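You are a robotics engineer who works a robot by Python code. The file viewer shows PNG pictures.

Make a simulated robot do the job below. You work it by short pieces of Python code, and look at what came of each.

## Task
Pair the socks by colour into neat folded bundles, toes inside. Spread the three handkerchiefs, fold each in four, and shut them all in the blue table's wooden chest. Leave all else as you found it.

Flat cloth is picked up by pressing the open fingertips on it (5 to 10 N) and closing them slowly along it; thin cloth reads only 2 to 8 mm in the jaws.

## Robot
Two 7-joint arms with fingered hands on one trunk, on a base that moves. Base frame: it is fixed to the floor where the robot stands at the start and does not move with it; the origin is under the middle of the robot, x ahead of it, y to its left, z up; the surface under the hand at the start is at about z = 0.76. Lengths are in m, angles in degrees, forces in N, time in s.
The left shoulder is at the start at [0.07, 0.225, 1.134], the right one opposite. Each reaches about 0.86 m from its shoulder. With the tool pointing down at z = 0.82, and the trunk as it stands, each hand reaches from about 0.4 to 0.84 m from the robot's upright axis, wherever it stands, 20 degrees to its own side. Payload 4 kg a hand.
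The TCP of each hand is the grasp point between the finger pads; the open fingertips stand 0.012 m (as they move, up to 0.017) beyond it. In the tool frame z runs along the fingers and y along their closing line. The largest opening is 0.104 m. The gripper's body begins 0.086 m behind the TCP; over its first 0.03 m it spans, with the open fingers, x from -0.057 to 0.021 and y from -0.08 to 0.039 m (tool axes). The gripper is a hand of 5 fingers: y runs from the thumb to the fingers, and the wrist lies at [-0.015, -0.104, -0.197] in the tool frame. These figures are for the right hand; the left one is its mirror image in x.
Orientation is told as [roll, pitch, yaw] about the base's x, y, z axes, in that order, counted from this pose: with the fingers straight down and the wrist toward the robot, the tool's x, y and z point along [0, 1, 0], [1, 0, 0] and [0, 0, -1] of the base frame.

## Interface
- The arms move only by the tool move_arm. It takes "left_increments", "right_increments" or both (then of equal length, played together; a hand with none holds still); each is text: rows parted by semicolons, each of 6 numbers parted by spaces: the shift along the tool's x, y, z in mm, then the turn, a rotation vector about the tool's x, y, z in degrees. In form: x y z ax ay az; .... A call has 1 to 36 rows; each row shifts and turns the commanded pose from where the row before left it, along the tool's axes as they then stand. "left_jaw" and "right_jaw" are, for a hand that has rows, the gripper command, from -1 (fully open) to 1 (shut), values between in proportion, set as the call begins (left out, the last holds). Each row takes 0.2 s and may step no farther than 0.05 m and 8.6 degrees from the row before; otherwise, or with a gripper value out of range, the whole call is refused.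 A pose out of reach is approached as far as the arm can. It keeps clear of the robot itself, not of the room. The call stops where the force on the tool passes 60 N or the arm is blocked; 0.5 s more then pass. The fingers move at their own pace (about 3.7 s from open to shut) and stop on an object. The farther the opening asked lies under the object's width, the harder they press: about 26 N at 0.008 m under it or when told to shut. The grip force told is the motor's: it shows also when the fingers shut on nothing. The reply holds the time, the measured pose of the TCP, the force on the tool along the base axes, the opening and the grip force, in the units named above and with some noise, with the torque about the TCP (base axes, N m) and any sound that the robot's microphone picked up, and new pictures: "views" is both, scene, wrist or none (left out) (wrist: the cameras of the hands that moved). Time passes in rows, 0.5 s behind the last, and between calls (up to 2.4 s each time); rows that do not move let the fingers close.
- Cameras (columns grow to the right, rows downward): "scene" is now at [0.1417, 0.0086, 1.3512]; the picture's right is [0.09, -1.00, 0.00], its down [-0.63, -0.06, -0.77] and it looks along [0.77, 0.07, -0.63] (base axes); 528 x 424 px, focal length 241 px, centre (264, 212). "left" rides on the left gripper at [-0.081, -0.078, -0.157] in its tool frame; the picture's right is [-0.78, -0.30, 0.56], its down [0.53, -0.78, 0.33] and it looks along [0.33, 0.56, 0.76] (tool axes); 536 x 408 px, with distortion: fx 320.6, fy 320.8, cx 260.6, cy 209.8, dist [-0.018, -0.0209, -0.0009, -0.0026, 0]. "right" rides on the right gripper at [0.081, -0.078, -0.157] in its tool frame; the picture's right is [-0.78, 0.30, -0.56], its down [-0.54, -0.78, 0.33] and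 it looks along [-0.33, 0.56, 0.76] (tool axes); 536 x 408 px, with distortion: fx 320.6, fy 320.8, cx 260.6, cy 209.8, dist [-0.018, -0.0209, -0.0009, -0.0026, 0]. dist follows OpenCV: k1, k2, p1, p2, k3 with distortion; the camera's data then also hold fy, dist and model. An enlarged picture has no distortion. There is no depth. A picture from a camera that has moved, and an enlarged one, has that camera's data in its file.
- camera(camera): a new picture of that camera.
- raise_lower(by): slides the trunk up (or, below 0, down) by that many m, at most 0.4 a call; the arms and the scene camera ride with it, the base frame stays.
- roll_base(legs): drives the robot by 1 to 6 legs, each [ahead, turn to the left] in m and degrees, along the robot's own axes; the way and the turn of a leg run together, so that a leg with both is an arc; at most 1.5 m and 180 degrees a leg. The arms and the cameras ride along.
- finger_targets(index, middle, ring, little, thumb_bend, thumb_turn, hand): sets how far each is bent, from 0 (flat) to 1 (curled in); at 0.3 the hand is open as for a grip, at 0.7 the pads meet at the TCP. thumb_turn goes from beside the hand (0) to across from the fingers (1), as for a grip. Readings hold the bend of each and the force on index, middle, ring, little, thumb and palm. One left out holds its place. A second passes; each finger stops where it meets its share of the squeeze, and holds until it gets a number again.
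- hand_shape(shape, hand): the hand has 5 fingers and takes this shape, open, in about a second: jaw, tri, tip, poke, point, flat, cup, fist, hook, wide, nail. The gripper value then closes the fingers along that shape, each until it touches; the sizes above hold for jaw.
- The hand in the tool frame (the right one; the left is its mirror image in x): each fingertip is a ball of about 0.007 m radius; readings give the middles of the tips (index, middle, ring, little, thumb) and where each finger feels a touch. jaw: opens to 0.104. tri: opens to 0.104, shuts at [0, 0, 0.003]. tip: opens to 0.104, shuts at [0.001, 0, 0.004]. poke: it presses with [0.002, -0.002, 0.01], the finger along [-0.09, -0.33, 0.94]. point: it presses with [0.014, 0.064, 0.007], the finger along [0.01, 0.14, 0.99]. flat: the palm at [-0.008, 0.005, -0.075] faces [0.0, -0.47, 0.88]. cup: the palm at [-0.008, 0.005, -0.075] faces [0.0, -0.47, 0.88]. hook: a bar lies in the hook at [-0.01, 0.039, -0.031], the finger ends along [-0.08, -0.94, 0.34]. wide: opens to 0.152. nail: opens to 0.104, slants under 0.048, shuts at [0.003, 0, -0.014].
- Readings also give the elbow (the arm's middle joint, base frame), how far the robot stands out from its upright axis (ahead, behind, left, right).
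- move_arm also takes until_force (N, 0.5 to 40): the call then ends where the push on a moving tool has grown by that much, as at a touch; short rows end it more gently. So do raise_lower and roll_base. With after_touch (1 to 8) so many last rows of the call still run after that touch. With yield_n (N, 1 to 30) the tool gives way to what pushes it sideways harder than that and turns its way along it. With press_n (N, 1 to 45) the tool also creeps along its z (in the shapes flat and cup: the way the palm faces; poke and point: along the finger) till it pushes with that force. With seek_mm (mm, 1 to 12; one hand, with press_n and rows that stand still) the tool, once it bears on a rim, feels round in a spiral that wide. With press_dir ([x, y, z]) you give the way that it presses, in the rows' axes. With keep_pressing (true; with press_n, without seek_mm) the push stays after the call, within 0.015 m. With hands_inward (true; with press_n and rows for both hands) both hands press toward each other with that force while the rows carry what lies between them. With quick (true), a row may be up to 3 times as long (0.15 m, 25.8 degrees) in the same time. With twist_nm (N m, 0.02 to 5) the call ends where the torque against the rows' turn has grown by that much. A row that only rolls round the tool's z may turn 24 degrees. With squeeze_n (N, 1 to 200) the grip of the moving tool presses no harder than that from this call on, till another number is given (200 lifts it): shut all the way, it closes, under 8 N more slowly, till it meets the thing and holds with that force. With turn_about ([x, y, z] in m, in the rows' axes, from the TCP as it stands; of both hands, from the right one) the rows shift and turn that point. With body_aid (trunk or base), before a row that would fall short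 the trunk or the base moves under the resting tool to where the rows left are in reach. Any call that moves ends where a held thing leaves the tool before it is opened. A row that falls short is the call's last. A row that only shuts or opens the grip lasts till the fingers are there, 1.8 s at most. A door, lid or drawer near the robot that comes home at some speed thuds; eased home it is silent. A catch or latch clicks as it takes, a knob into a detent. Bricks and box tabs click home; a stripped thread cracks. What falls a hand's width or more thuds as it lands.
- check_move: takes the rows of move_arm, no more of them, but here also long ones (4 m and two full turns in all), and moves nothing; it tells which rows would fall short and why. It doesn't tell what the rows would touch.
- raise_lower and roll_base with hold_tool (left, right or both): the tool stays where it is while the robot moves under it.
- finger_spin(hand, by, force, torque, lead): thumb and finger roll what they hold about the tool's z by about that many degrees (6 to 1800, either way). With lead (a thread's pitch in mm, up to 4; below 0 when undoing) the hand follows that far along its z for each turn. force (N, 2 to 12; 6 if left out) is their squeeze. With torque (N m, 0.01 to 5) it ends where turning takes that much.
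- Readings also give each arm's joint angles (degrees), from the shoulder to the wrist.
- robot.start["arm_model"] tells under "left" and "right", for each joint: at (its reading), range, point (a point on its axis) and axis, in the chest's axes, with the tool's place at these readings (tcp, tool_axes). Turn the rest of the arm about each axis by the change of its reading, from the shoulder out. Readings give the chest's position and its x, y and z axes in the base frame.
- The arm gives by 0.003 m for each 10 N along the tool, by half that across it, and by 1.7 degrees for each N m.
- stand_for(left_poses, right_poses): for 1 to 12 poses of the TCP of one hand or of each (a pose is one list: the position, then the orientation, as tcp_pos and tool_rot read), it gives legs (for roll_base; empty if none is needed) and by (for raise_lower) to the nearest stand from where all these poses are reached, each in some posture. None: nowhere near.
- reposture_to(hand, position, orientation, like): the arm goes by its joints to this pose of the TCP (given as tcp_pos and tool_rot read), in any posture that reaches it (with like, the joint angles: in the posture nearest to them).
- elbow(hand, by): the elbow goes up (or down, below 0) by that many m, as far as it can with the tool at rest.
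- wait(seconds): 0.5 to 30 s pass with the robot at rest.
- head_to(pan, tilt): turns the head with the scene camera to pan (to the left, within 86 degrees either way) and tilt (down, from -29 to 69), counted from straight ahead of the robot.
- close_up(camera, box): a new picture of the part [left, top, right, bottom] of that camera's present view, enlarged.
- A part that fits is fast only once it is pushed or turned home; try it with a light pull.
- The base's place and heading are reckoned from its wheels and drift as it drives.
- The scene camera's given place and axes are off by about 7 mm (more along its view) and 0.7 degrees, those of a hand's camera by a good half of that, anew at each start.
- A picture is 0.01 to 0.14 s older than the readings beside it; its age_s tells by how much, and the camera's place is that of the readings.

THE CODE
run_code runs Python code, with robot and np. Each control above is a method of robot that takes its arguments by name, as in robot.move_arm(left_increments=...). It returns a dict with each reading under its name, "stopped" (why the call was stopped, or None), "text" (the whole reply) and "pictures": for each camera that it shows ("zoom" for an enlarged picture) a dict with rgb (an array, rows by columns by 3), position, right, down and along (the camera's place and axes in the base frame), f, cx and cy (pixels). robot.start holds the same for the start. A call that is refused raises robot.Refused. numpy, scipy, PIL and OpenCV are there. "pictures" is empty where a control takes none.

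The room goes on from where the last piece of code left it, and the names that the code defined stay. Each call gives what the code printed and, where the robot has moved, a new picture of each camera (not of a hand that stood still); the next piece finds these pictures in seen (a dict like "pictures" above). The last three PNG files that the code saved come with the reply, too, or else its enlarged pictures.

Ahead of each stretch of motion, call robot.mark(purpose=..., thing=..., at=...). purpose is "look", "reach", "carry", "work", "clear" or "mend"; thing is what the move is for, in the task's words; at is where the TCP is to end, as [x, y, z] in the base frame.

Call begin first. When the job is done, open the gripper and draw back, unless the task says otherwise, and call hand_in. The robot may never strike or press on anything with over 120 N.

Request:
begin()

```text
The code runs in /workdir/runs/start0.
clock: 0.0
left_tcp_pos: [0.566, 0.2277, 1.062]
left_tool_rot: [0.0, 0.1, 0.1]
left_ft_force: [0.0, 0.0, 0.0]
left_ft_torque: [0.0, 0.0, 0.0]
left_width: 0.1037
left_finger_force: 0.0
left_shape: jaw
left_bend: [0.3, 0.3, 0.3, 0.3, 0.3, 0.97]
left_finger forces: [0.1, 0.0, 0.0, 0.0, 0.0, 0.0]
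left_fingertips: [[-0.0056, 0.0581, 0.0028], [0.0116, 0.0593, 0.0042], [0.0283, 0.0599, 0.0004], [0.0429, 0.0569, -0.0192], [-0.0003, -0.0591, 0.0019]]
left_joint angles: [78.2, 47.1, -51.0, 107.4, 60.2, -98.2, 47.1]
left_elbow: [0.304, 0.456, 1.098]
right_tcp_pos: [0.562, -0.2401, 1.0785]
right_tool_rot: [0.1, 0.2, -0.2]
right_ft_force: [0.0, 0.0, 0.0]
right_ft_torque: [0.0, 0.0, 0.0]
right_width: 0.1037
right_finger_force: 0.1
right_shape: jaw
right_bend: [0.3, 0.3, 0.3, 0.3, 0.3, 0.97]
right_finger forces: [0.0, 0.0, 0.0, 0.0, 0.0, 0.0]
right_fingertips: [[0.0054, 0.0585, 0.0023], [-0.0114, 0.059, 0.0046], [-0.0282, 0.0583, -0.0004], [-0.0435, 0.0565, -0.0189], [0.0004, -0.0586, 0.0015]]
right_joint angles: [82.5, 49.7, -53.6, 106.8, -116.0, 97.3, -133.4]
right_elbow: [0.295, -0.466, 1.116]
trunk travel left (down, up): [-0.629, 0.311]
robot x, y, heading: [-0.0, -0.0002, 0.0]
stands out: [0.64, 0.27, 0.54, 0.55]
chest position: [0.0002, -0.0, 1.1341]
chest axes: [[1.0, 0.0, -0.0002], [0.0, 1.0, 0.0], [0.0002, 0.0, 1.0]]
head pan, tilt: [5.4, 39.3]
at 0 s; pictures: scene, right, left
```

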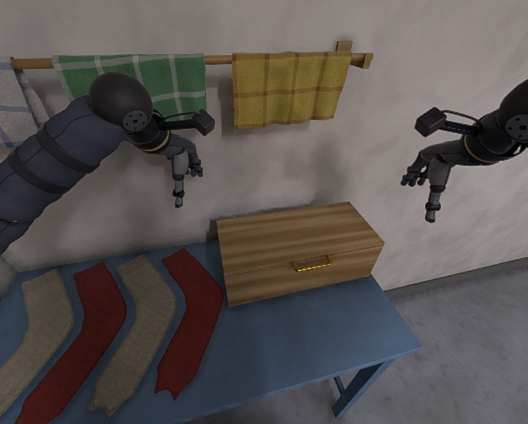

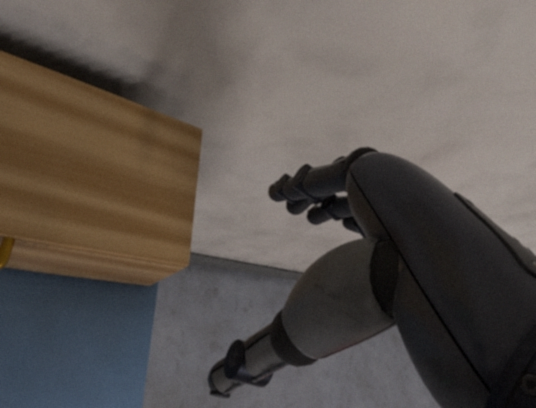

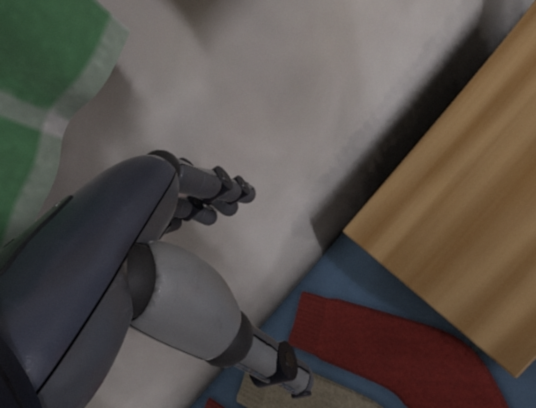

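```python
import time
print(robot.start.keys())
print(robot.start['arm_model'])
from PIL import Image
import cv2
def save(p,name,scale=1):
    im=Image.fromarray(p['rgb'])
    if scale!=1: im=im.resize((int(im.width*scale),int(im.height*scale)),Image.LANCZOS)
    im.save(name)
P0=robot.start['pictures']
print({k:v for k,v in P0['scene'].items() if k!='rgb'})
print({k:v for k,v in P0['left'].items() if k!='rgb'})
robot.mark(purpose="look",thing="socks, handkerchiefs and chest",at=[0.566,0.2277,1.062])
r=robot.head_to(pan=45,tilt=35)
print(r['text'])
S1=r['pictures']['scene']
save(S1,'a.png',2)
```

```text
dict_keys(['stopped', 'text', 'clock', 'left_tcp_pos', 'left_tool_rot', 'left_ft_force', 'left_ft_torque', 'left_width', 'left_finger_force', 'left_shape', 'left_bend', 'left_finger forces', 'left_fingertips', 'left_joint angles', 'left_elbow', 'right_tcp_pos', 'right_tool_rot', 'right_ft_force', 'right_ft_torque', 'right_width', 'right_finger_force', 'right_shape', 'right_bend', 'right_finger forces', 'right_fingertips', 'right_joint angles', 'right_elbow', 'trunk travel left (down, up)', 'robot x, y, heading', 'stands out', 'chest position', 'chest axes', 'head pan, tilt', 'pictures', 'arm_model'])
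{'left': {'at': [78.22, 47.09, -50.97, 107.41, 60.16, -98.17, 47.07], 'range': [[-66.0, 170.0], [-23.0, 147.0], [-147.0, 147.0], [2.0, 144.0], [-164.0, 164.0], [-115.0, 115.0], [-172.0, 172.0]], 'point': [[0.0698, 0.155, 0.0001], [0.0698, 0.225, 0.0001], [0.1358, 0.2975, -0.0137], [0.3035, 0.4561, -0.0357], [0.3654, 0.3951, 0.0161], [0.4612, 0.2425, 0.1255], [0.4943, 0.2426, 0.0816]], 'axis': [[0.0, -1.0, 0.0], [0.204, 0.0, 0.979], [-0.6666, -0.7324, 0.1389], [0.293, -0.4287, -0.8546], [-0.4546, 0.7238, -0.519], [-0.5837, -0.6823, -0.4402], [-0.6013, -0.001, 0.799]], 'slides': [False, False, False, False, False, False, False], 'tcp': [0.5656, 0.2277, -0.0718], 'tool_axes': [[-0.0019, 1.0, -0.0002], [1.0, 0.0019, -0.0006], [-0.0006, -0.0002, -1.0]]}, 'right': {'at': [82.47, 49.68, -53.55, 106.78, -116.01, 97.3, -133.39], 'range': [[-66.0, 170.0], [-23.0, 147.0], [-147.0, 147.0], [2.0, 144.0], [-164.0, 164.0], [-115.0, 115.0], [-172.0, 172.0]], 'point': [[0.0698, -0.155, 0.0001], [0.0698, -0.225, 0.0001], [0.1333, -0.3005, -0.0083], [0.2952, -0.4662, -0.0177], [0.3582, -0.4065, 0.0344], [0.4576, -0.2551, 0.1422], [0.4906, -0.2551, 0.0982]], 'axis': [[0.0, -1.0, 0.0], [-0.1309, 0.0, -0.9914], [0.6415, -0.7624, -0.0847], [-0.3438, -0.3844, 0.8568], [0.4714, 0.7185, 0.5115], [-0.5792, 0.6895, -0.4348], [0.5998, -0.0007, -0.8002]], 'slides': [False, False, False, False, False, False, False], 'tcp': [0.5616, -0.2401, -0.0553], 'tool_axes': [[0.0033, 1.0, 0.0015], [1.0, -0.0033, -0.0026], [-0.0026, 0.0015, -1.0]]}}
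{'position': array([0.1417, 0.0086, 1.3512]), 'right': array([ 0.0941, -0.9956,  0.    ]), 'down': array([-0.6304, -0.0596, -0.774 ]), 'along': array([ 0.7705,  0.0728, -0.6332]), 'f': 240.6, 'cx': 264.0, 'cy': 212.0, 'age_s': 0.043}
{'position': array([0.4879, 0.1465, 1.2191]), 'right': array([-0.2964, -0.777 , -0.5553]), 'down': array([-0.7787,  0.5333, -0.3305]), 'along': array([ 0.5529,  0.3345, -0.7632]), 'f': 320.6, 'cx': 260.6, 'cy': 209.8, 'fy': 320.8, 'dist': array([-0.018 , -0.0209, -0.0009, -0.0026,  0.    ]), 'model': 'radial', 'age_s': 0.045}
clock: 1.5
left_tcp_pos: [0.566, 0.2277, 1.062]
left_tool_rot: [0.0, 0.1, 0.1]
left_ft_force: [0.1, 0.0, 0.1]
left_ft_torque: [0.01, 0.02, 0.0]
left_width: 0.1037
left_finger_force: 0.0
left_shape: jaw
left_bend: [0.3, 0.3, 0.3, 0.3, 0.3, 0.97]
left_finger forces: [0.0, 0.0, 0.1, 0.0, 0.0, 0.0]
left_fingertips: [[-0.0056, 0.0581, 0.0028], [0.0116, 0.0593, 0.0042], [0.0283, 0.0599, 0.0004], [0.0429, 0.0569, -0.0192], [-0.0003, -0.0591, 0.0019]]
left_joint angles: [78.2, 47.1, -51.0, 107.4, 60.2, -98.2, 47.1]
left_elbow: [0.304, 0.456, 1.098]
right_tcp_pos: [0.5619, -0.2401, 1.0785]
right_tool_rot: [0.1, 0.2, -0.2]
right_ft_force: [0.0, -0.1, 0.0]
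right_ft_torque: [0.01, -0.01, 0.03]
right_width: 0.1037
right_finger_force: 0.1
right_shape: jaw
right_bend: [0.3, 0.3, 0.3, 0.3, 0.3, 0.97]
right_finger forces: [0.0, 0.0, 0.0, 0.1, 0.1, 0.0]
right_fingertips: [[0.0054, 0.0585, 0.0023], [-0.0114, 0.059, 0.0046], [-0.0282, 0.0583, -0.0004], [-0.0435, 0.0565, -0.0189], [0.0004, -0.0586, 0.0015]]
right_joint angles: [82.5, 49.7, -53.6, 106.8, -116.0, 97.3, -133.4]
right_elbow: [0.295, -0.466, 1.116]
trunk travel left (down, up): [-0.629, 0.311]
robot x, y, heading: [-0.0, -0.0002, 0.0]
stands out: [0.64, 0.27, 0.54, 0.55]
chest position: [0.0002, -0.0, 1.1341]
chest axes: [[1.0, 0.0, -0.0002], [0.0, 1.0, 0.0], [0.0002, 0.0, 1.0]]
head pan, tilt: [45.0, 35.0]
at 1 s; pictures: scene, a.png
```

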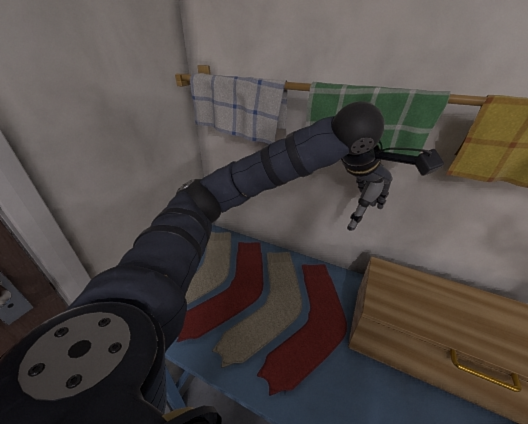

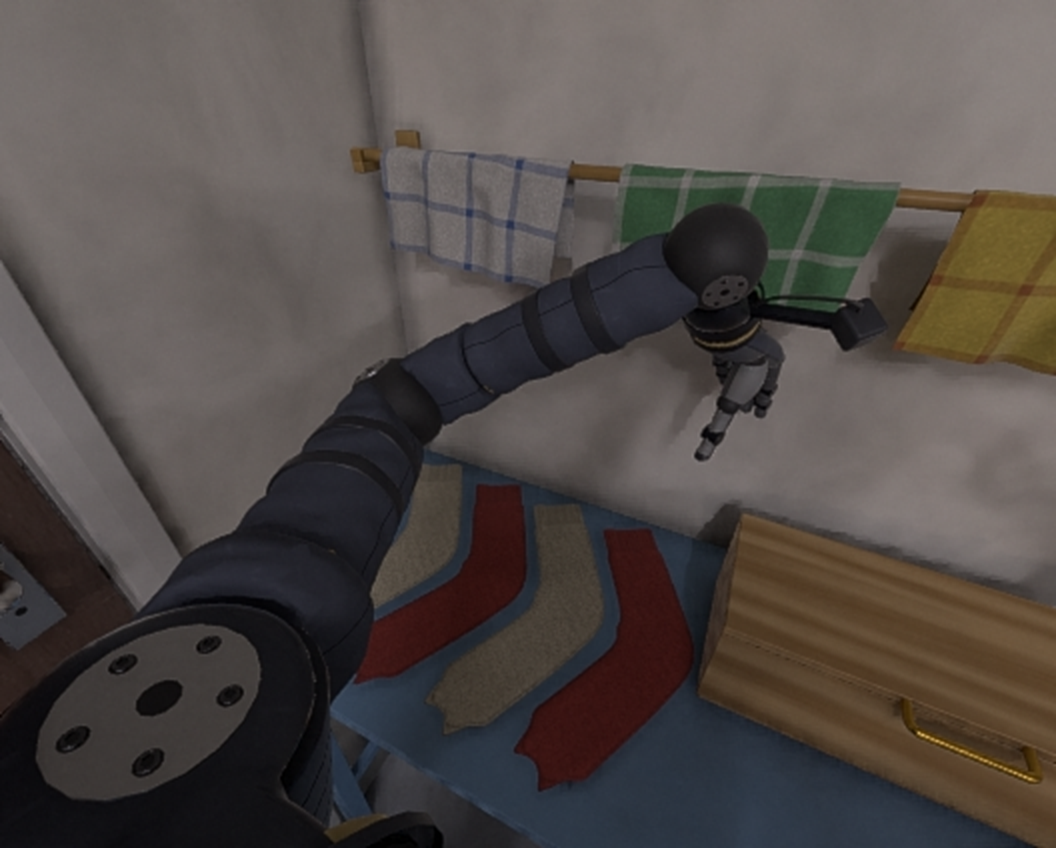

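```python
r=robot.head_to(pan=86,tilt=25); S2=r['pictures']['scene']; save(S2,'a.png',2)
r=robot.head_to(pan=-86,tilt=25); S3=r['pictures']['scene']; save(S3,'b.png',2)
r=robot.head_to(pan=-30,tilt=45); S4=r['pictures']['scene']; save(S4,'c.png',2)
```

```text
at 8 s; pictures: scene, a.png, b.png, c.png
```

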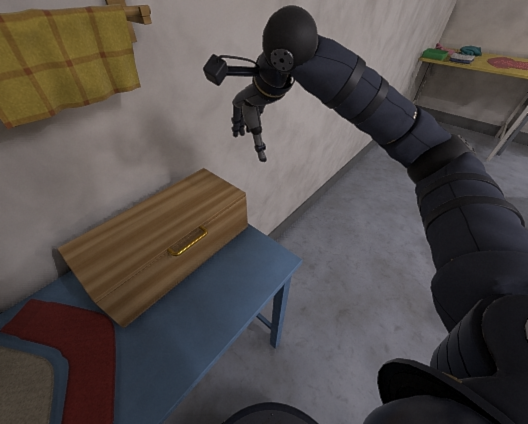

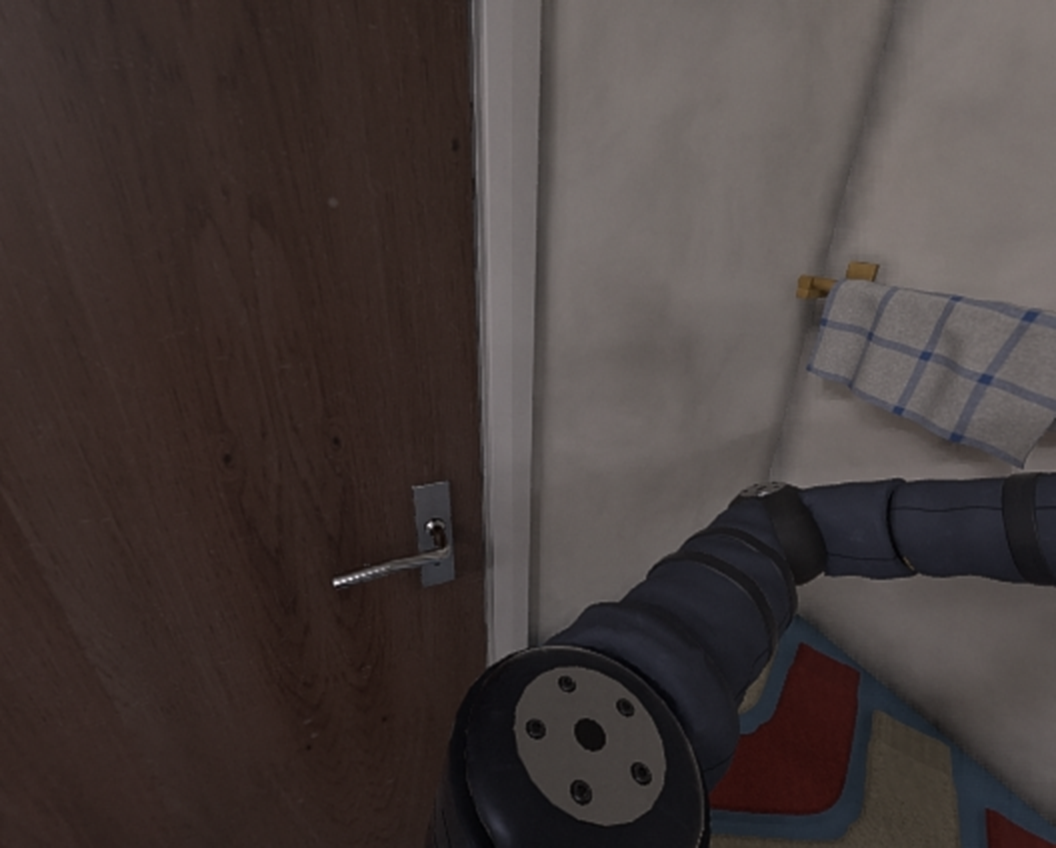

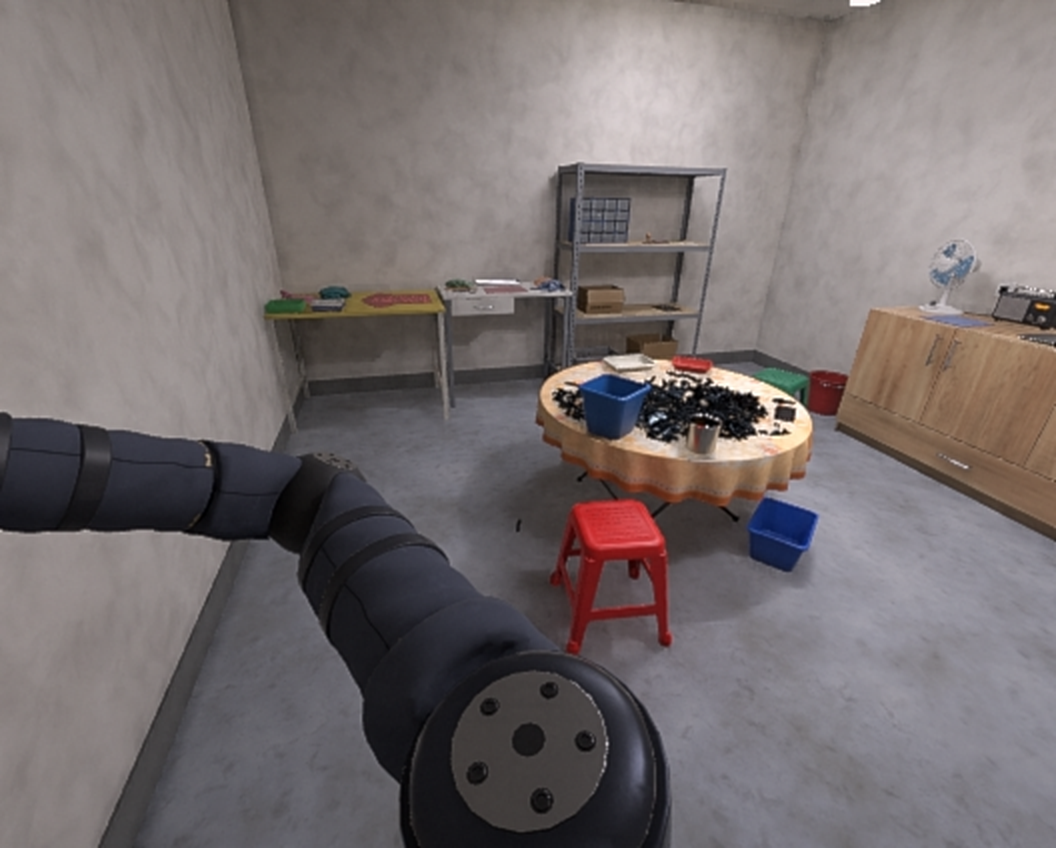

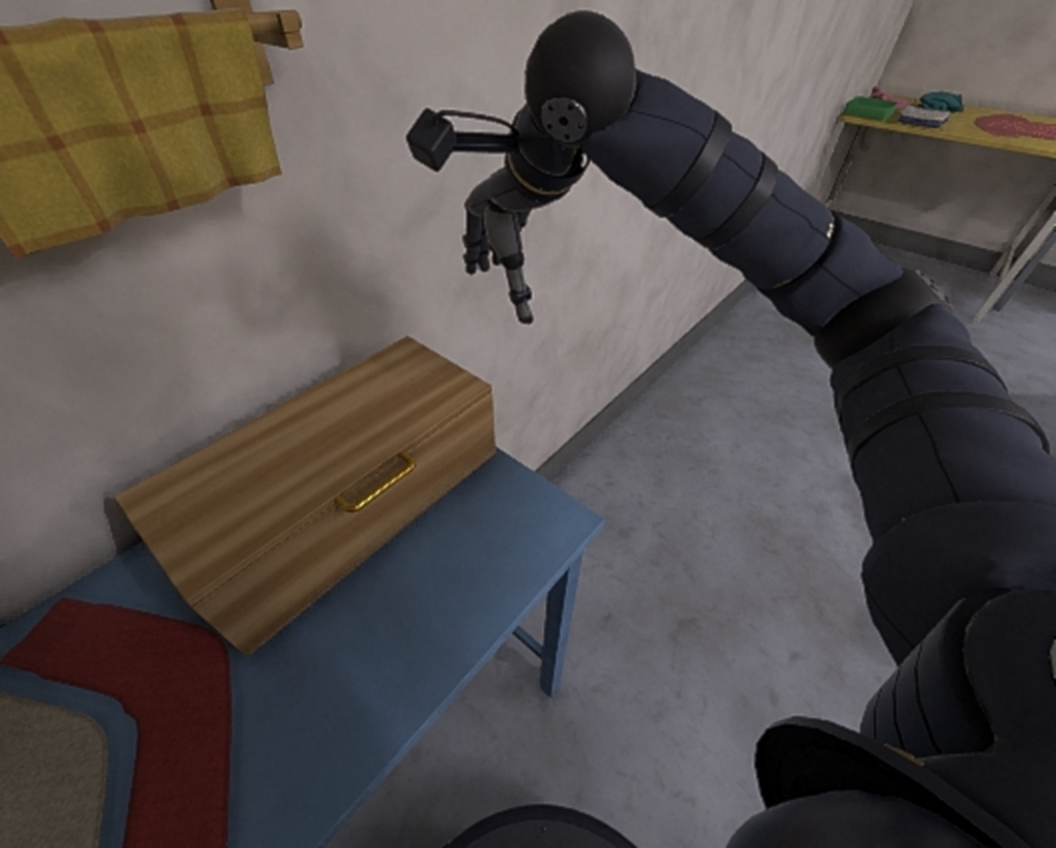

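```python
r=robot.head_to(pan=-70,tilt=18)
z=robot.close_up(camera='scene',box=[180,120,400,280])
print(z.keys(), z['pictures'].keys(), z['pictures']['zoom']['rgb'].shape)
save(z['pictures']['zoom'],'a.png',1.5)
```

```text
dict_keys(['stopped', 'text', '2.40 times; it has an f, cx and cy of its own', 'pictures']) dict_keys(['zoom']) (424, 528, 3)
at 9 s; pictures: scene, a.png
```

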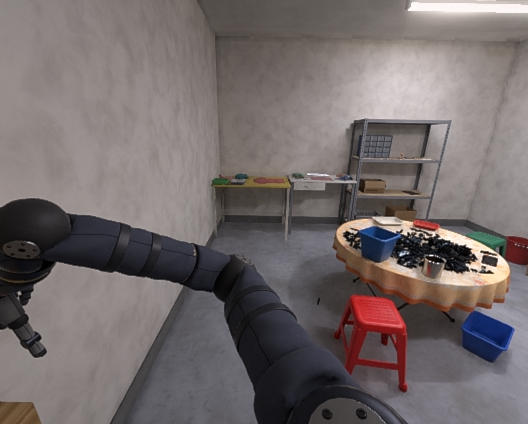

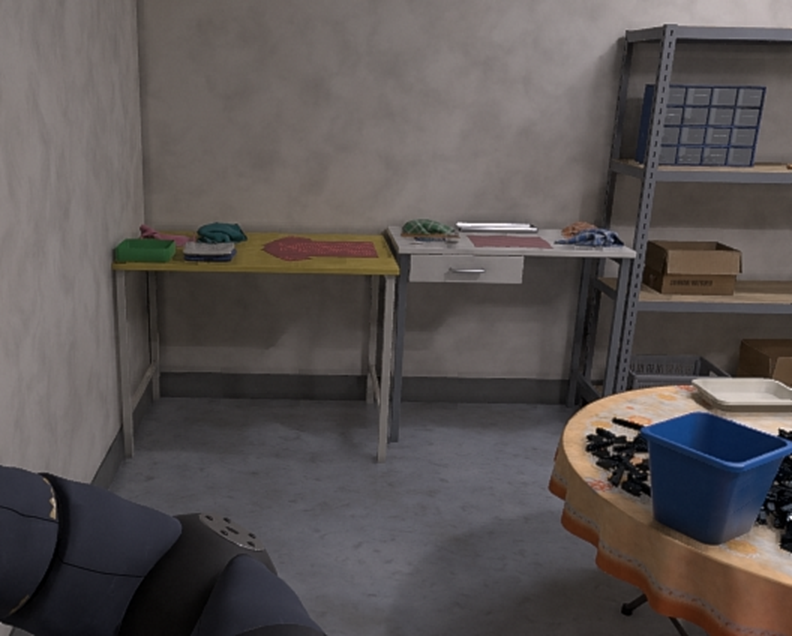

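```python
z=robot.close_up(camera='scene',box=[208,155,296,205]); save(z['pictures']['zoom'],'a.png',2)
z=robot.close_up(camera='scene',box=[280,155,368,205]); save(z['pictures']['zoom'],'b.png',2)
```

```text
at 9 s; pictures: a.png, b.png
```

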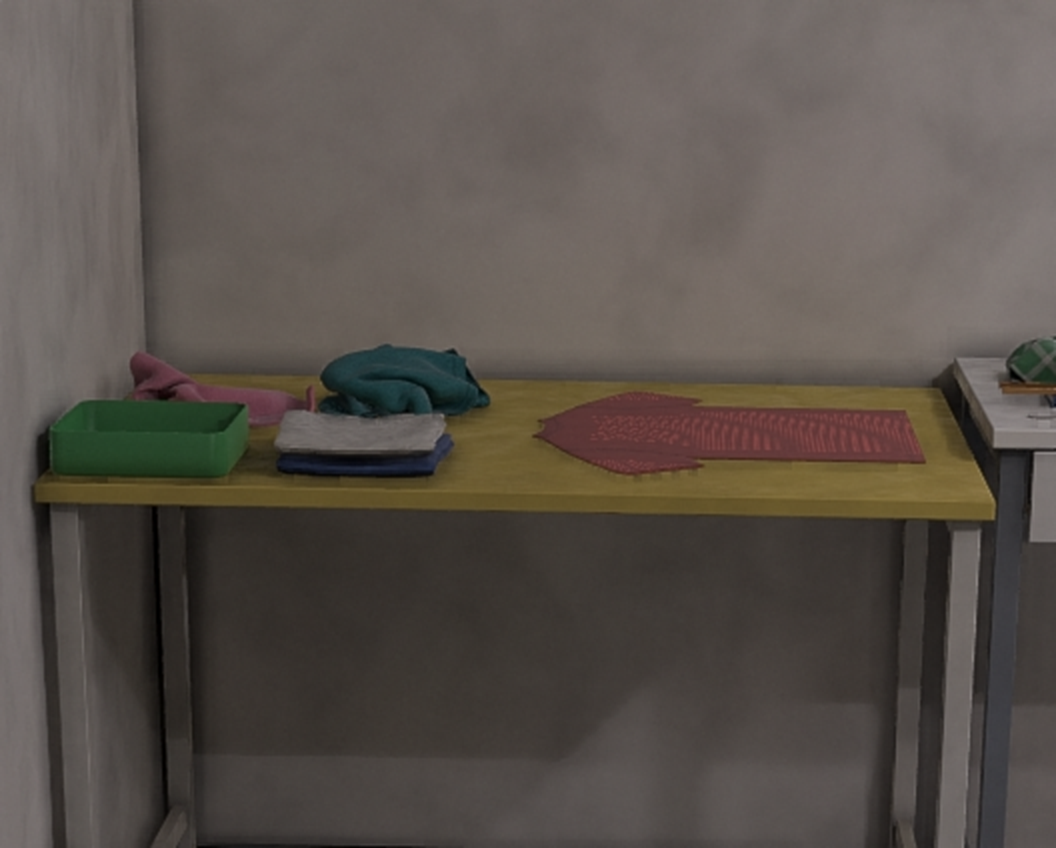

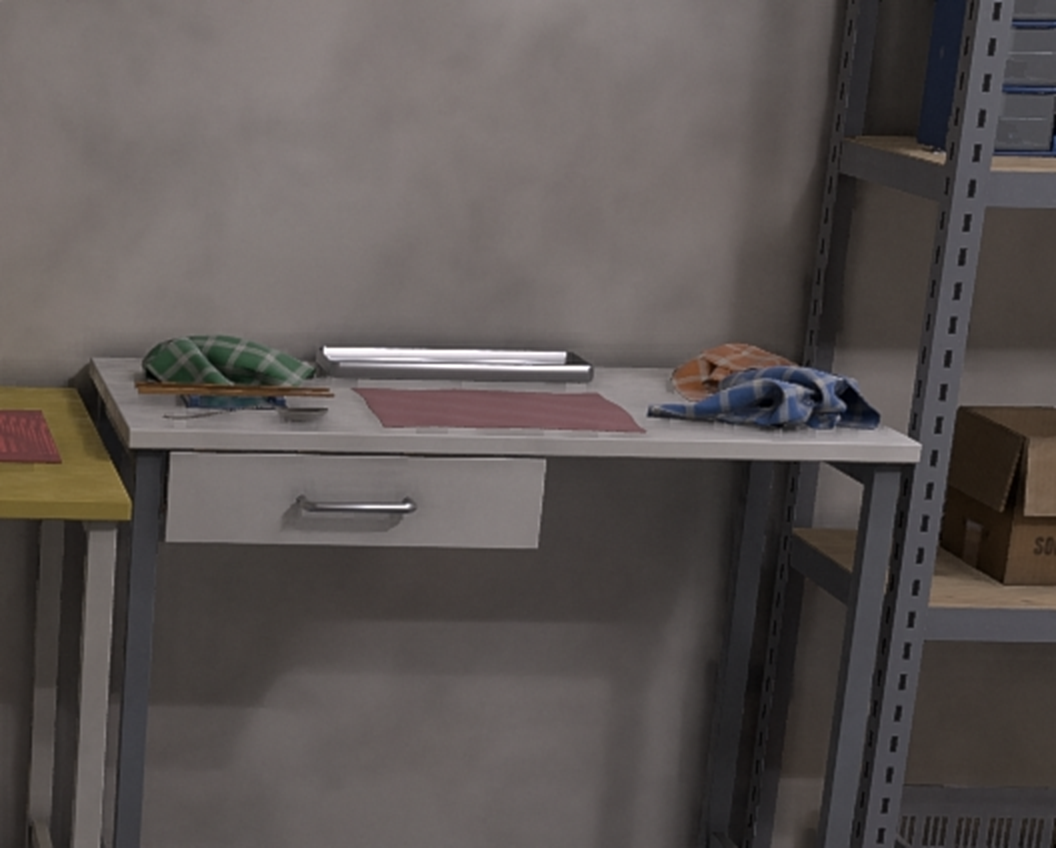

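```python
lib = r'''
import numpy as np, cv2, pickle
from PIL import Image, ImageDraw
from scipy.spatial.transform import Rotation as Rot
def ray(p,u,v):
    u=np.asarray(u,float); v=np.asarray(v,float)
    if 'dist' in p and p['dist'] is not None:
        K=np.array([[p['f'],0,p['cx']],[0,p.get('fy',p['f']),p['cy']],[0,0,1]])
        q=cv2.undistortPoints(np.array([[[float(u),float(v)]]]),K,np.array(p['dist'],float))[0,0]
        a,b=q
    else:
        a=(u-p['cx'])/p['f']; b=(v-p['cy'])/p.get('fy',p['f'])
    d=p['along']+a*p['right']+b*p['down']
    return np.array(p['position']),d/np.linalg.norm(d)
def onz(p,u,v,z):
    o,d=ray(p,u,v); return o+d*(z-o[2])/d[2]
def onplane(p,u,v,p0,n):
    o,d=ray(p,u,v); return o+d*np.dot(np.array(p0)-o,n)/np.dot(d,n)
def proj(p,X):
    X=np.asarray(X,float); D=X-p['position']
    zc=D@p['along']; a=(D@p['right'])/zc; b=(D@p['down'])/zc
    if 'dist' in p and p['dist'] is not None:
        k1,k2,p1,p2,k3=p['dist']; r2=a*a+b*b; s=1+k1*r2+k2*r2*r2+k3*r2**3
        a,b=a*s+2*p1*a*b+p2*(r2+2*a*a), b*s+p1*(r2+2*b*b)+2*p2*a*b
        bad=(r2>1.6)
        a=np.where(bad,1e3,a)
    a=np.where(zc>0,a,1e3)
    return np.stack([p['cx']+p['f']*a,p['cy']+p.get('fy',p['f'])*b],-1)
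def tri(obs):
    A=np.zeros((3,3)); b=np.zeros(3); rs=[]
    for p,u,v in obs:
        o,d=ray(p,u,v); M=np.eye(3)-np.outer(d,d); A+=M; b+=M@o; rs.append((o,M))
    X=np.linalg.solve(A,b)
    return X,[float(np.linalg.norm(M@(X-o))) for o,M in rs]
def save(p,name,scale=1,gain=1.0):
    a=p['rgb'] if isinstance(p,dict) else p
    if gain!=1: a=np.clip(a.astype(float)*gain,0,255).astype(np.uint8)
    im=Image.fromarray(a)
    if scale!=1: im=im.resize((int(im.width*scale),int(im.height*scale)),Image.LANCZOS)
    im.save(name)
'''
open('lib.py','w').write(lib); exec(lib)
def zoom(box,cam='scene'):
    return robot.close_up(camera=cam,box=[int(b) for b in box])['pictures']['zoom']
def hires(cam='scene',k=3,box=None):
    """mosaic of enlarged pictures as one pinhole picture"""
    base=robot.camera(camera=cam)['pictures'][cam]
    H,W=base['rgb'].shape[:2]
    if box is None: box=[0,0,W,H]
    l,t,rr,b=box
    w=W//k; h=H//k
    out=dict(position=base['position'],right=base['right'],down=base['down'],along=base['along'],f=base['f']*k,cx=(base['cx']-l)*k,cy=(base['cy']-t)*k)
    OW,OH=int((rr-l)*k),int((b-t)*k)
    img=np.zeros((OH,OW,3),np.uint8)
    uu,vv=np.meshgrid(np.arange(OW),np.arange(OH))
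    D=out['along']+((uu-out['cx'])/out['f'])[...,None]*out['right']+((vv-out['cy'])/out['f'])[...,None]*out['down']
    nx=int(np.ceil((rr-l)/(w-4))); ny=int(np.ceil((b-t)/(h-4)))
    xs=np.linspace(l,max(l,rr-w),nx).astype(int); ys=np.linspace(t,max(t,b-h),ny).astype(int)
    for x in xs:
        for y in ys:
            x=min(x,W-w); y=min(y,H-h)
            z=zoom([x,y,x+w,y+h],cam)
            q=proj(z,z['position']+D).astype(np.float32)
            hh,ww=z['rgb'].shape[:2]
            m=(q[...,0]>=0)&(q[...,0]<=ww-1)&(q[...,1]>=0)&(q[...,1]<=hh-1)
            wi=cv2.remap(z['rgb'],q[...,0],q[...,1],cv2.INTER_LINEAR)
            img[m]=wi[m]
    out['rgb']=img
    return out
r=robot.head_to(pan=15,tilt=42)
t0=time.time()
H1=hires('scene',3)
print(time.time()-t0)
z=zoom([100,100,276,241]); print({k:v for k,v in z.items() if k!='rgb'}); print({k:v for k,v in r['pictures']['scene'].items() if k!='rgb'})
save(H1,'a.png',1,1.4)
```

```text
6.570146560668945
{'position': array([0.1369, 0.0233, 1.347 ]), 'right': array([ 0.2601, -0.9656,  0.    ]), 'down': array([-0.6453, -0.1738, -0.7439]), 'along': array([ 0.7183,  0.1935, -0.6683]), 'f': 721.9, 'cx': 492.0, 'cy': 336.5, 'age_s': 0.043}
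{'position': array([0.1369, 0.0233, 1.347 ]), 'right': array([ 0.2601, -0.9656,  0.    ]), 'down': array([-0.6453, -0.1738, -0.7439]), 'along': array([ 0.7183,  0.1935, -0.6683]), 'f': 240.6, 'cx': 264.0, 'cy': 212.0, 'age_s': 0.043}
at 11 s; pictures: scene, a.png
```

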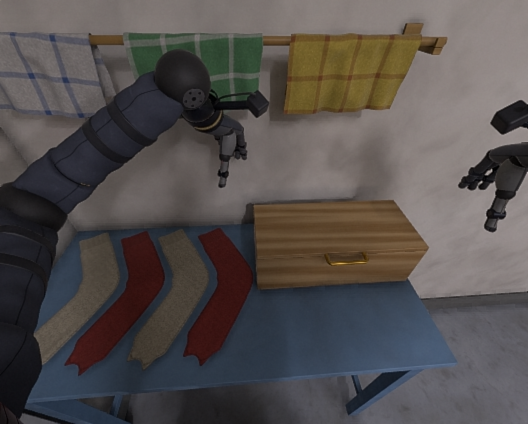

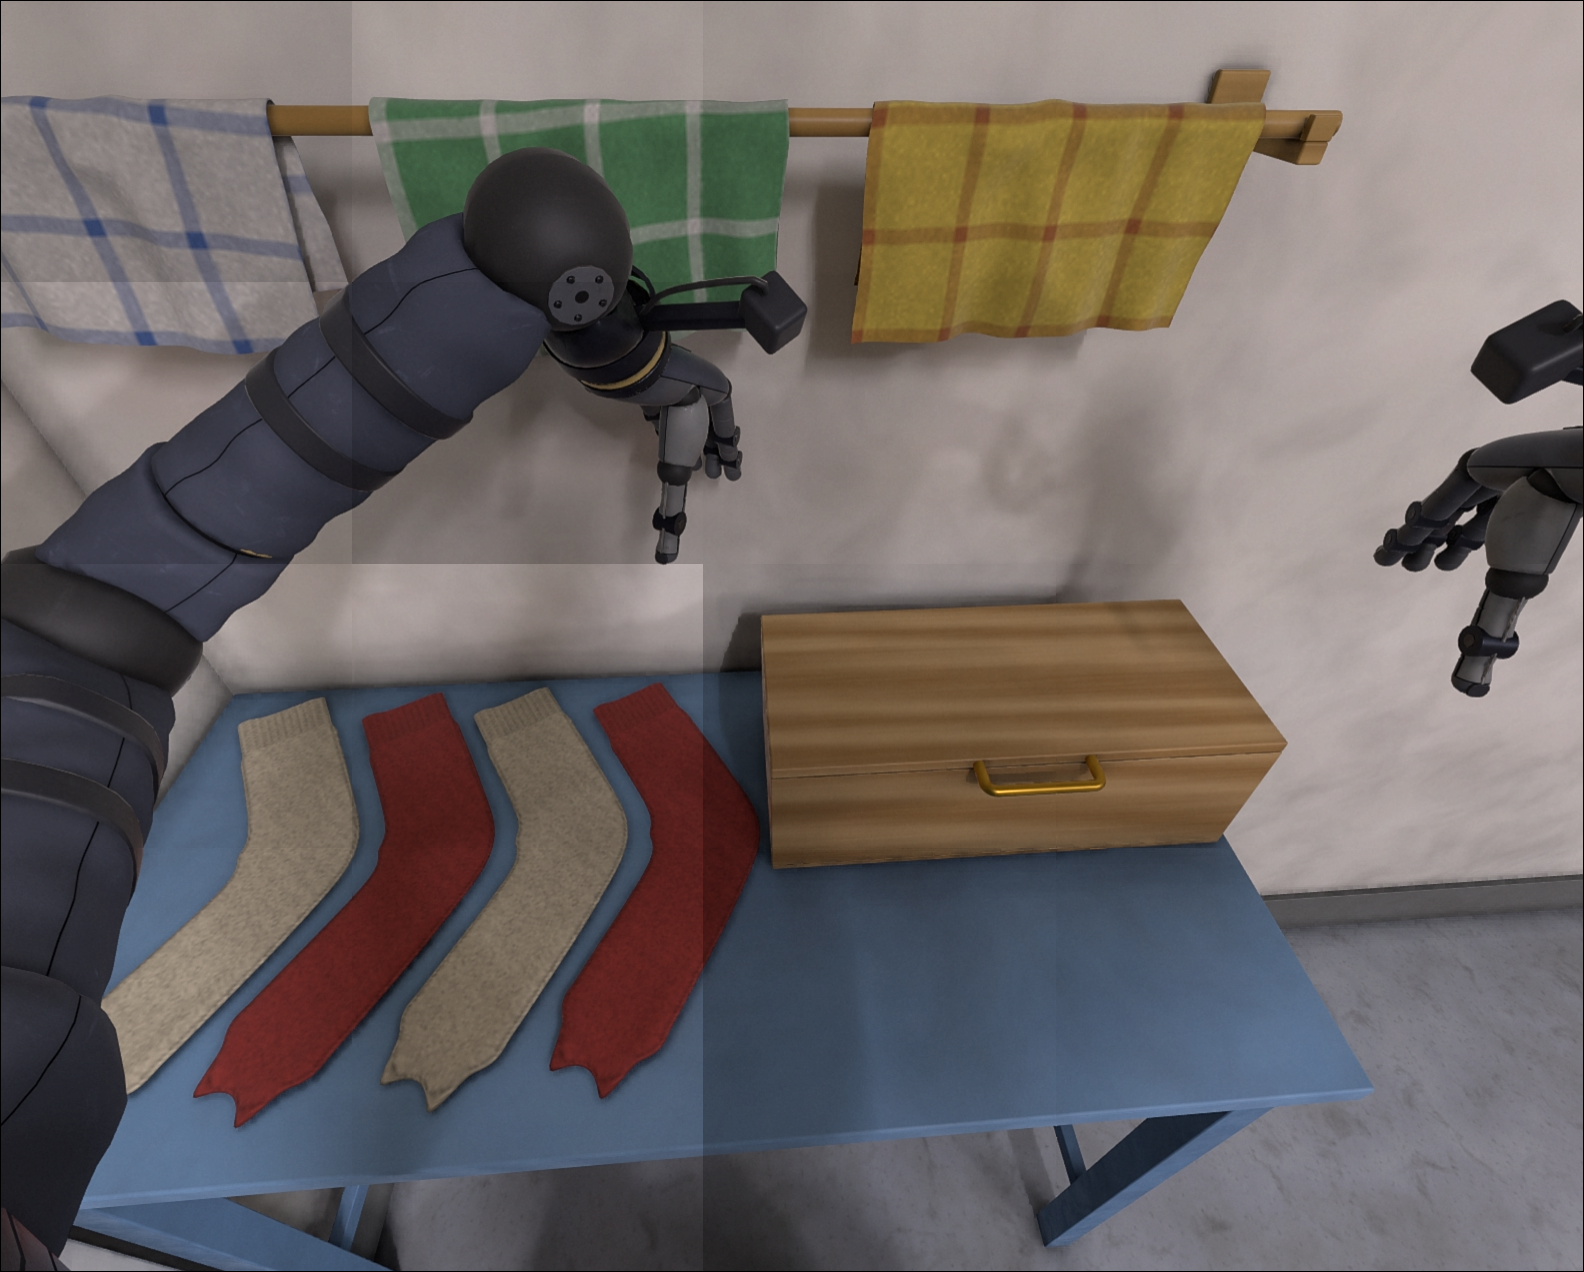

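```python
np.set_printoptions(precision=4,suppress=True)
for nm,(u,v) in dict(FR=(1372,1088),FL=(80,1200),BL=(234,694),Bmid=(740,671),Rmid=(1226,836),cFLb=(773,868),cFRb=(1221,841)).items():
    print(nm,onz(H1,u,v,0.76))
L0=robot.camera(camera='left')['pictures']['left']; R0=robot.camera(camera='right')['pictures']['right']
HL=hires('left',2); HR=hires('right',2)
save(HL,'a.png',1,1.4); save(HR,'b.png',1,1.4)
def topdown(p,x0,x1,y0,y1,z=0.76,ppm=1000,grid=0.05,gain=1.3,T=None,name=None,pts=None):
    W=int((y1-y0)*ppm); Hh=int((x1-x0)*ppm)
    uu,vv=np.meshgrid(np.arange(W),np.arange(Hh))
    X=np.stack([x1-vv/ppm,y1-uu/ppm,np.full(uu.shape,z)],-1)
    if T is not None: X=T(X)
    q=proj(p,X).astype(np.float32)-0.5
    img=cv2.remap(p['rgb'],q[...,0],q[...,1],cv2.INTER_CUBIC)
    img=np.clip(img*gain,0,255).astype(np.uint8)
    raw=img.copy()
    if grid:
        im=Image.fromarray(img); d=ImageDraw.Draw(im,'RGBA')
        for x in np.arange(np.ceil(x0/grid),x1/grid+1e-6)*grid:
            v=(x1-x)*ppm; d.line([0,v,W,v],fill=(255,255,255,60)); d.text((2,v+1),'%.2f'%x,fill=(255,255,0,255))
        for y in np.arange(np.ceil(y0/grid),y1/grid+1e-6)*grid:
            u=(y1-y)*ppm; d.line([u,0,u,Hh],fill=(255,255,255,60)); d.text((u+2,2),'%.2f'%y,fill=(255,255,0,255))
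        if pts is not None:
            for P in pts:
                u=(y1-P[1])*ppm; v=(x1-P[0])*ppm; d.ellipse([u-3,v-3,u+3,v+3],outline=(0,255,255,255))
        img=np.array(im)
    if name: Image.fromarray(img).save(name)
    return raw
topdown(H1,0.15,0.9,-0.45,0.85,name='c.png');
```

```text
FR [ 0.4077 -0.3345  0.76  ]
FL [0.1169 0.4978 0.76  ]
BL [0.5121 0.7699 0.76  ]
Bmid [0.6938 0.2355 0.76  ]
Rmid [ 0.604  -0.2689  0.76  ]
cFLb [0.463  0.1288 0.76  ]
cFRb [ 0.5971 -0.2635  0.76  ]
at 11 s; pictures: a.png, b.png, c.png
```

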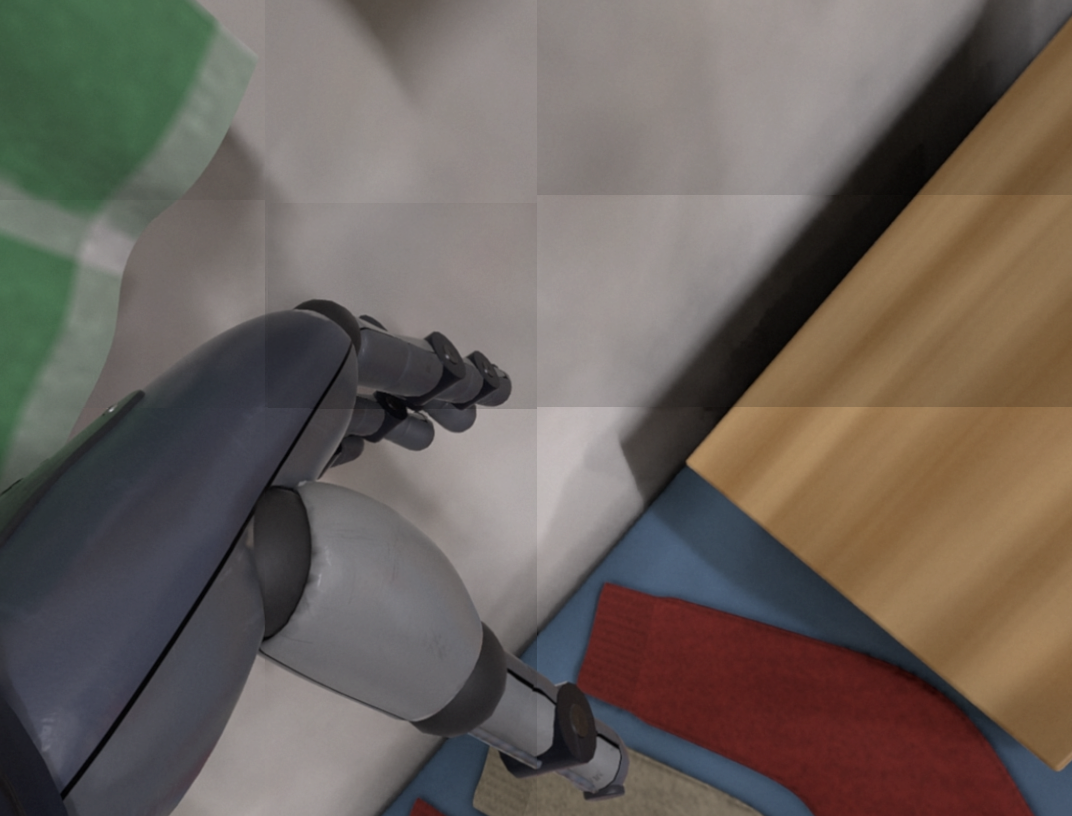

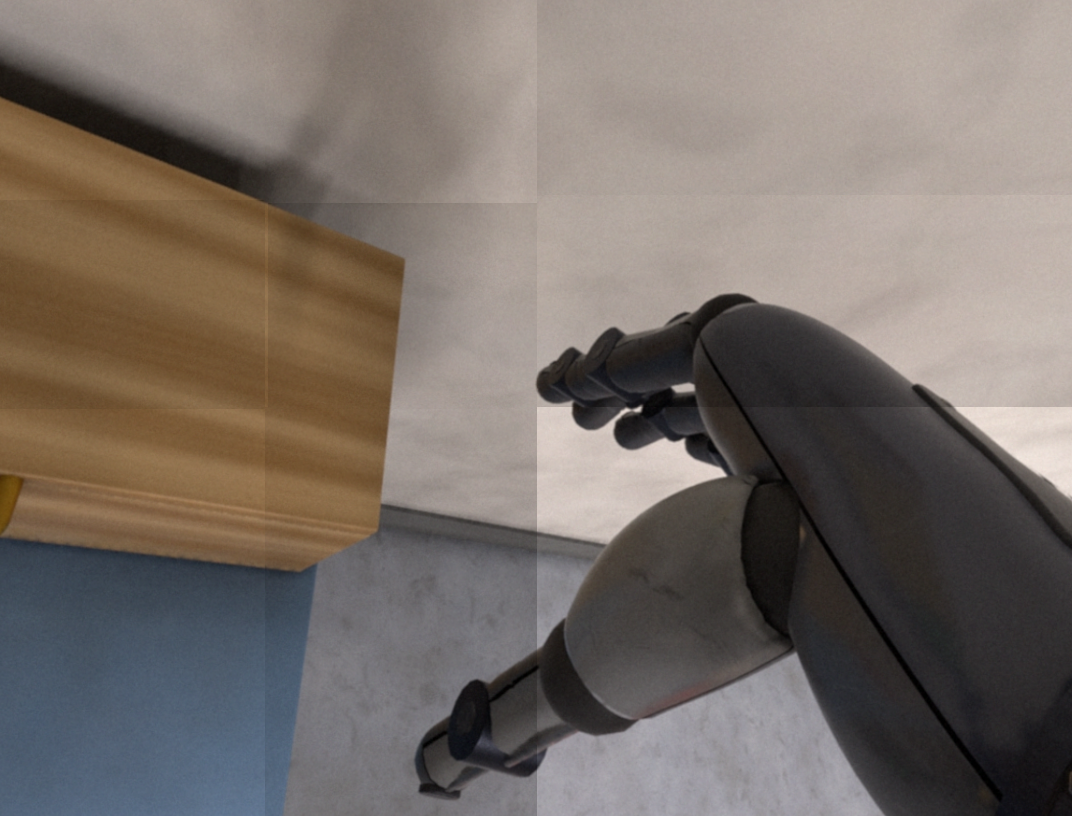

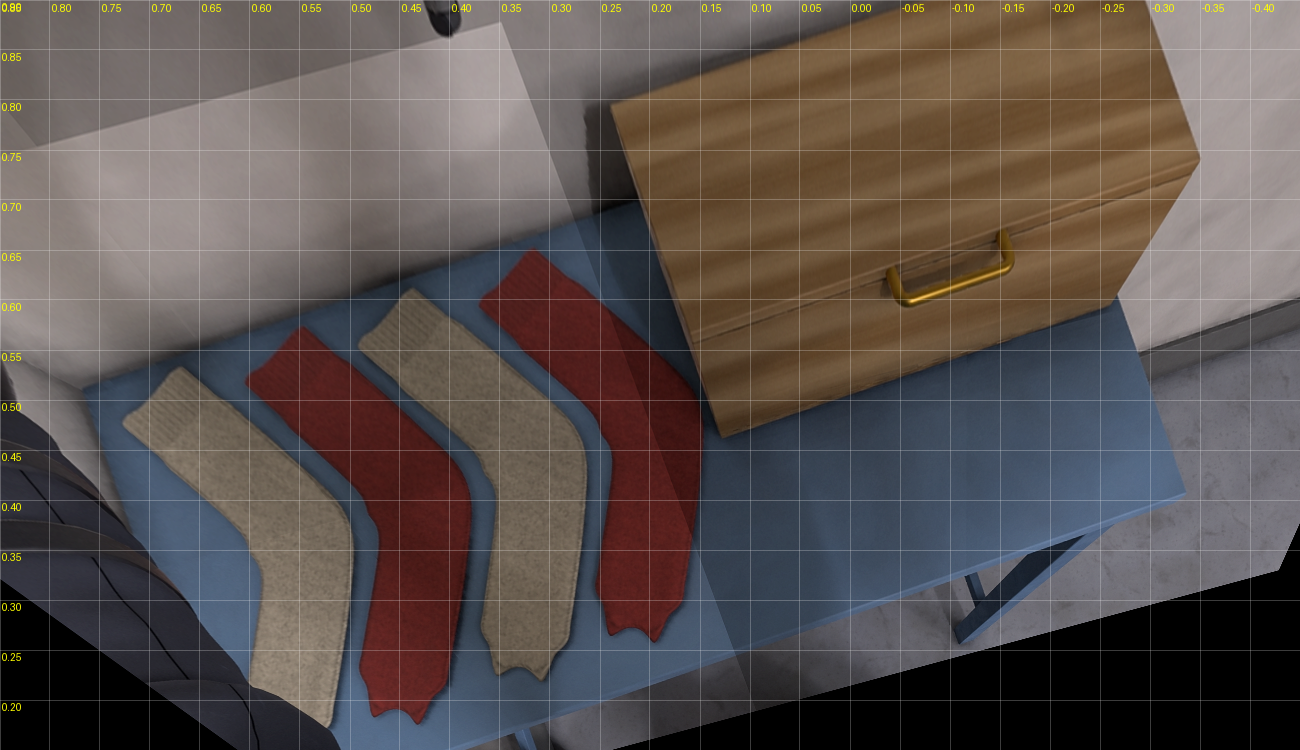

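```python
for nm,obs in dict(TBL=[(H1,762,616),(HL,686,465)],TFL=[(H1,772,770),(HL,1058,770)],TBR=[(H1,1181,600),(HR,405,259)],TFR=[(H1,1288,743),(HR,378,527)],BFR=[(H1,1221,841),(HR,302,571)],
   cuffR=[(H1,661,684),(HL,604,583)],cuffL=[(H1,594,710),(HL,578,692)]).items():
    X,e=tri(obs); print(nm,X,np.round(e,4))
# scene camera against known finger tips
def toolR(rot):
    B=np.array([[0,1,0],[1,0,0],[0,0,-1]],float).T
    return Rot.from_euler('xyz',rot,degrees=True).as_matrix()@B
st=robot.start
for h in('left','right'):
    R=toolR(st[h+'_tool_rot']); T=np.array(st[h+'_fingertips'])@R.T+st[h+'_tcp_pos']
    print(h,proj(H1,T)); print(proj(HL if h=='left' else HR,T))
z=zoom([200,130,288,200]); save(z,'a.png',2,1.5)
print(proj(z,np.array(st['left_fingertips'])@toolR(st['left_tool_rot']).T+st['left_tcp_pos'])*2)
z=zoom([440,165,528,235]); save(z,'b.png',2,1.5)
print(proj(z,np.array(st['right_fingertips'])@toolR(st['right_tool_rot']).T+st['right_tcp_pos'])*2)
z=zoom([365,10,453,80]); save(z,'c.png',2,1.5)
```

```text
TBL [0.6343 0.1965 0.9013] [0.0093 0.0093]
TFL [0.4626 0.1342 0.9001] [0.007 0.007]
TBR [ 0.7597 -0.1904  0.9139] [0.0099 0.0099]
TFR [ 0.609  -0.258   0.8923] [0.0092 0.0092]
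BFR [ 0.6033 -0.2569  0.7574] [0.0089 0.0089]
cuffR [0.6429 0.3191 0.7698] [0.0078 0.0078]
cuffL [0.5775 0.3639 0.7841] [0.0066 0.0066]
left [[710.8081 468.499 ]
 [691.4282 466.632 ]
 [671.9749 459.4499]
 [650.7002 436.551 ]
 [645.6627 547.5876]]
[[491.4281 382.7227]
 [456.3711 408.2292]
 [415.2588 428.175 ]
 [347.8654 439.1475]
 [601.2507 745.8972]]
right [[1357.8074  537.041 ]
 [1384.1525  543.3712]
 [1417.7317  541.5094]
 [1463.4572  522.2449]
 [1433.6086  654.1471]]
[[553.231  381.7095]
 [585.367  409.0949]
 [628.2555 431.0084]
 [695.7852 441.5582]
 [442.8194 744.9545]]
[[443.1872 317.903 ]
 [365.6572 310.434 ]
 [287.8333 281.7016]
 [202.7225 190.0934]
 [182.5695 634.3012]]
[[151.5433 172.109 ]
 [256.9382 197.4334]
 [391.2735 189.9854]
 [574.201  112.9166]
 [454.7901 640.5985]]
at 11 s; pictures: a.png, b.png, c.png
```

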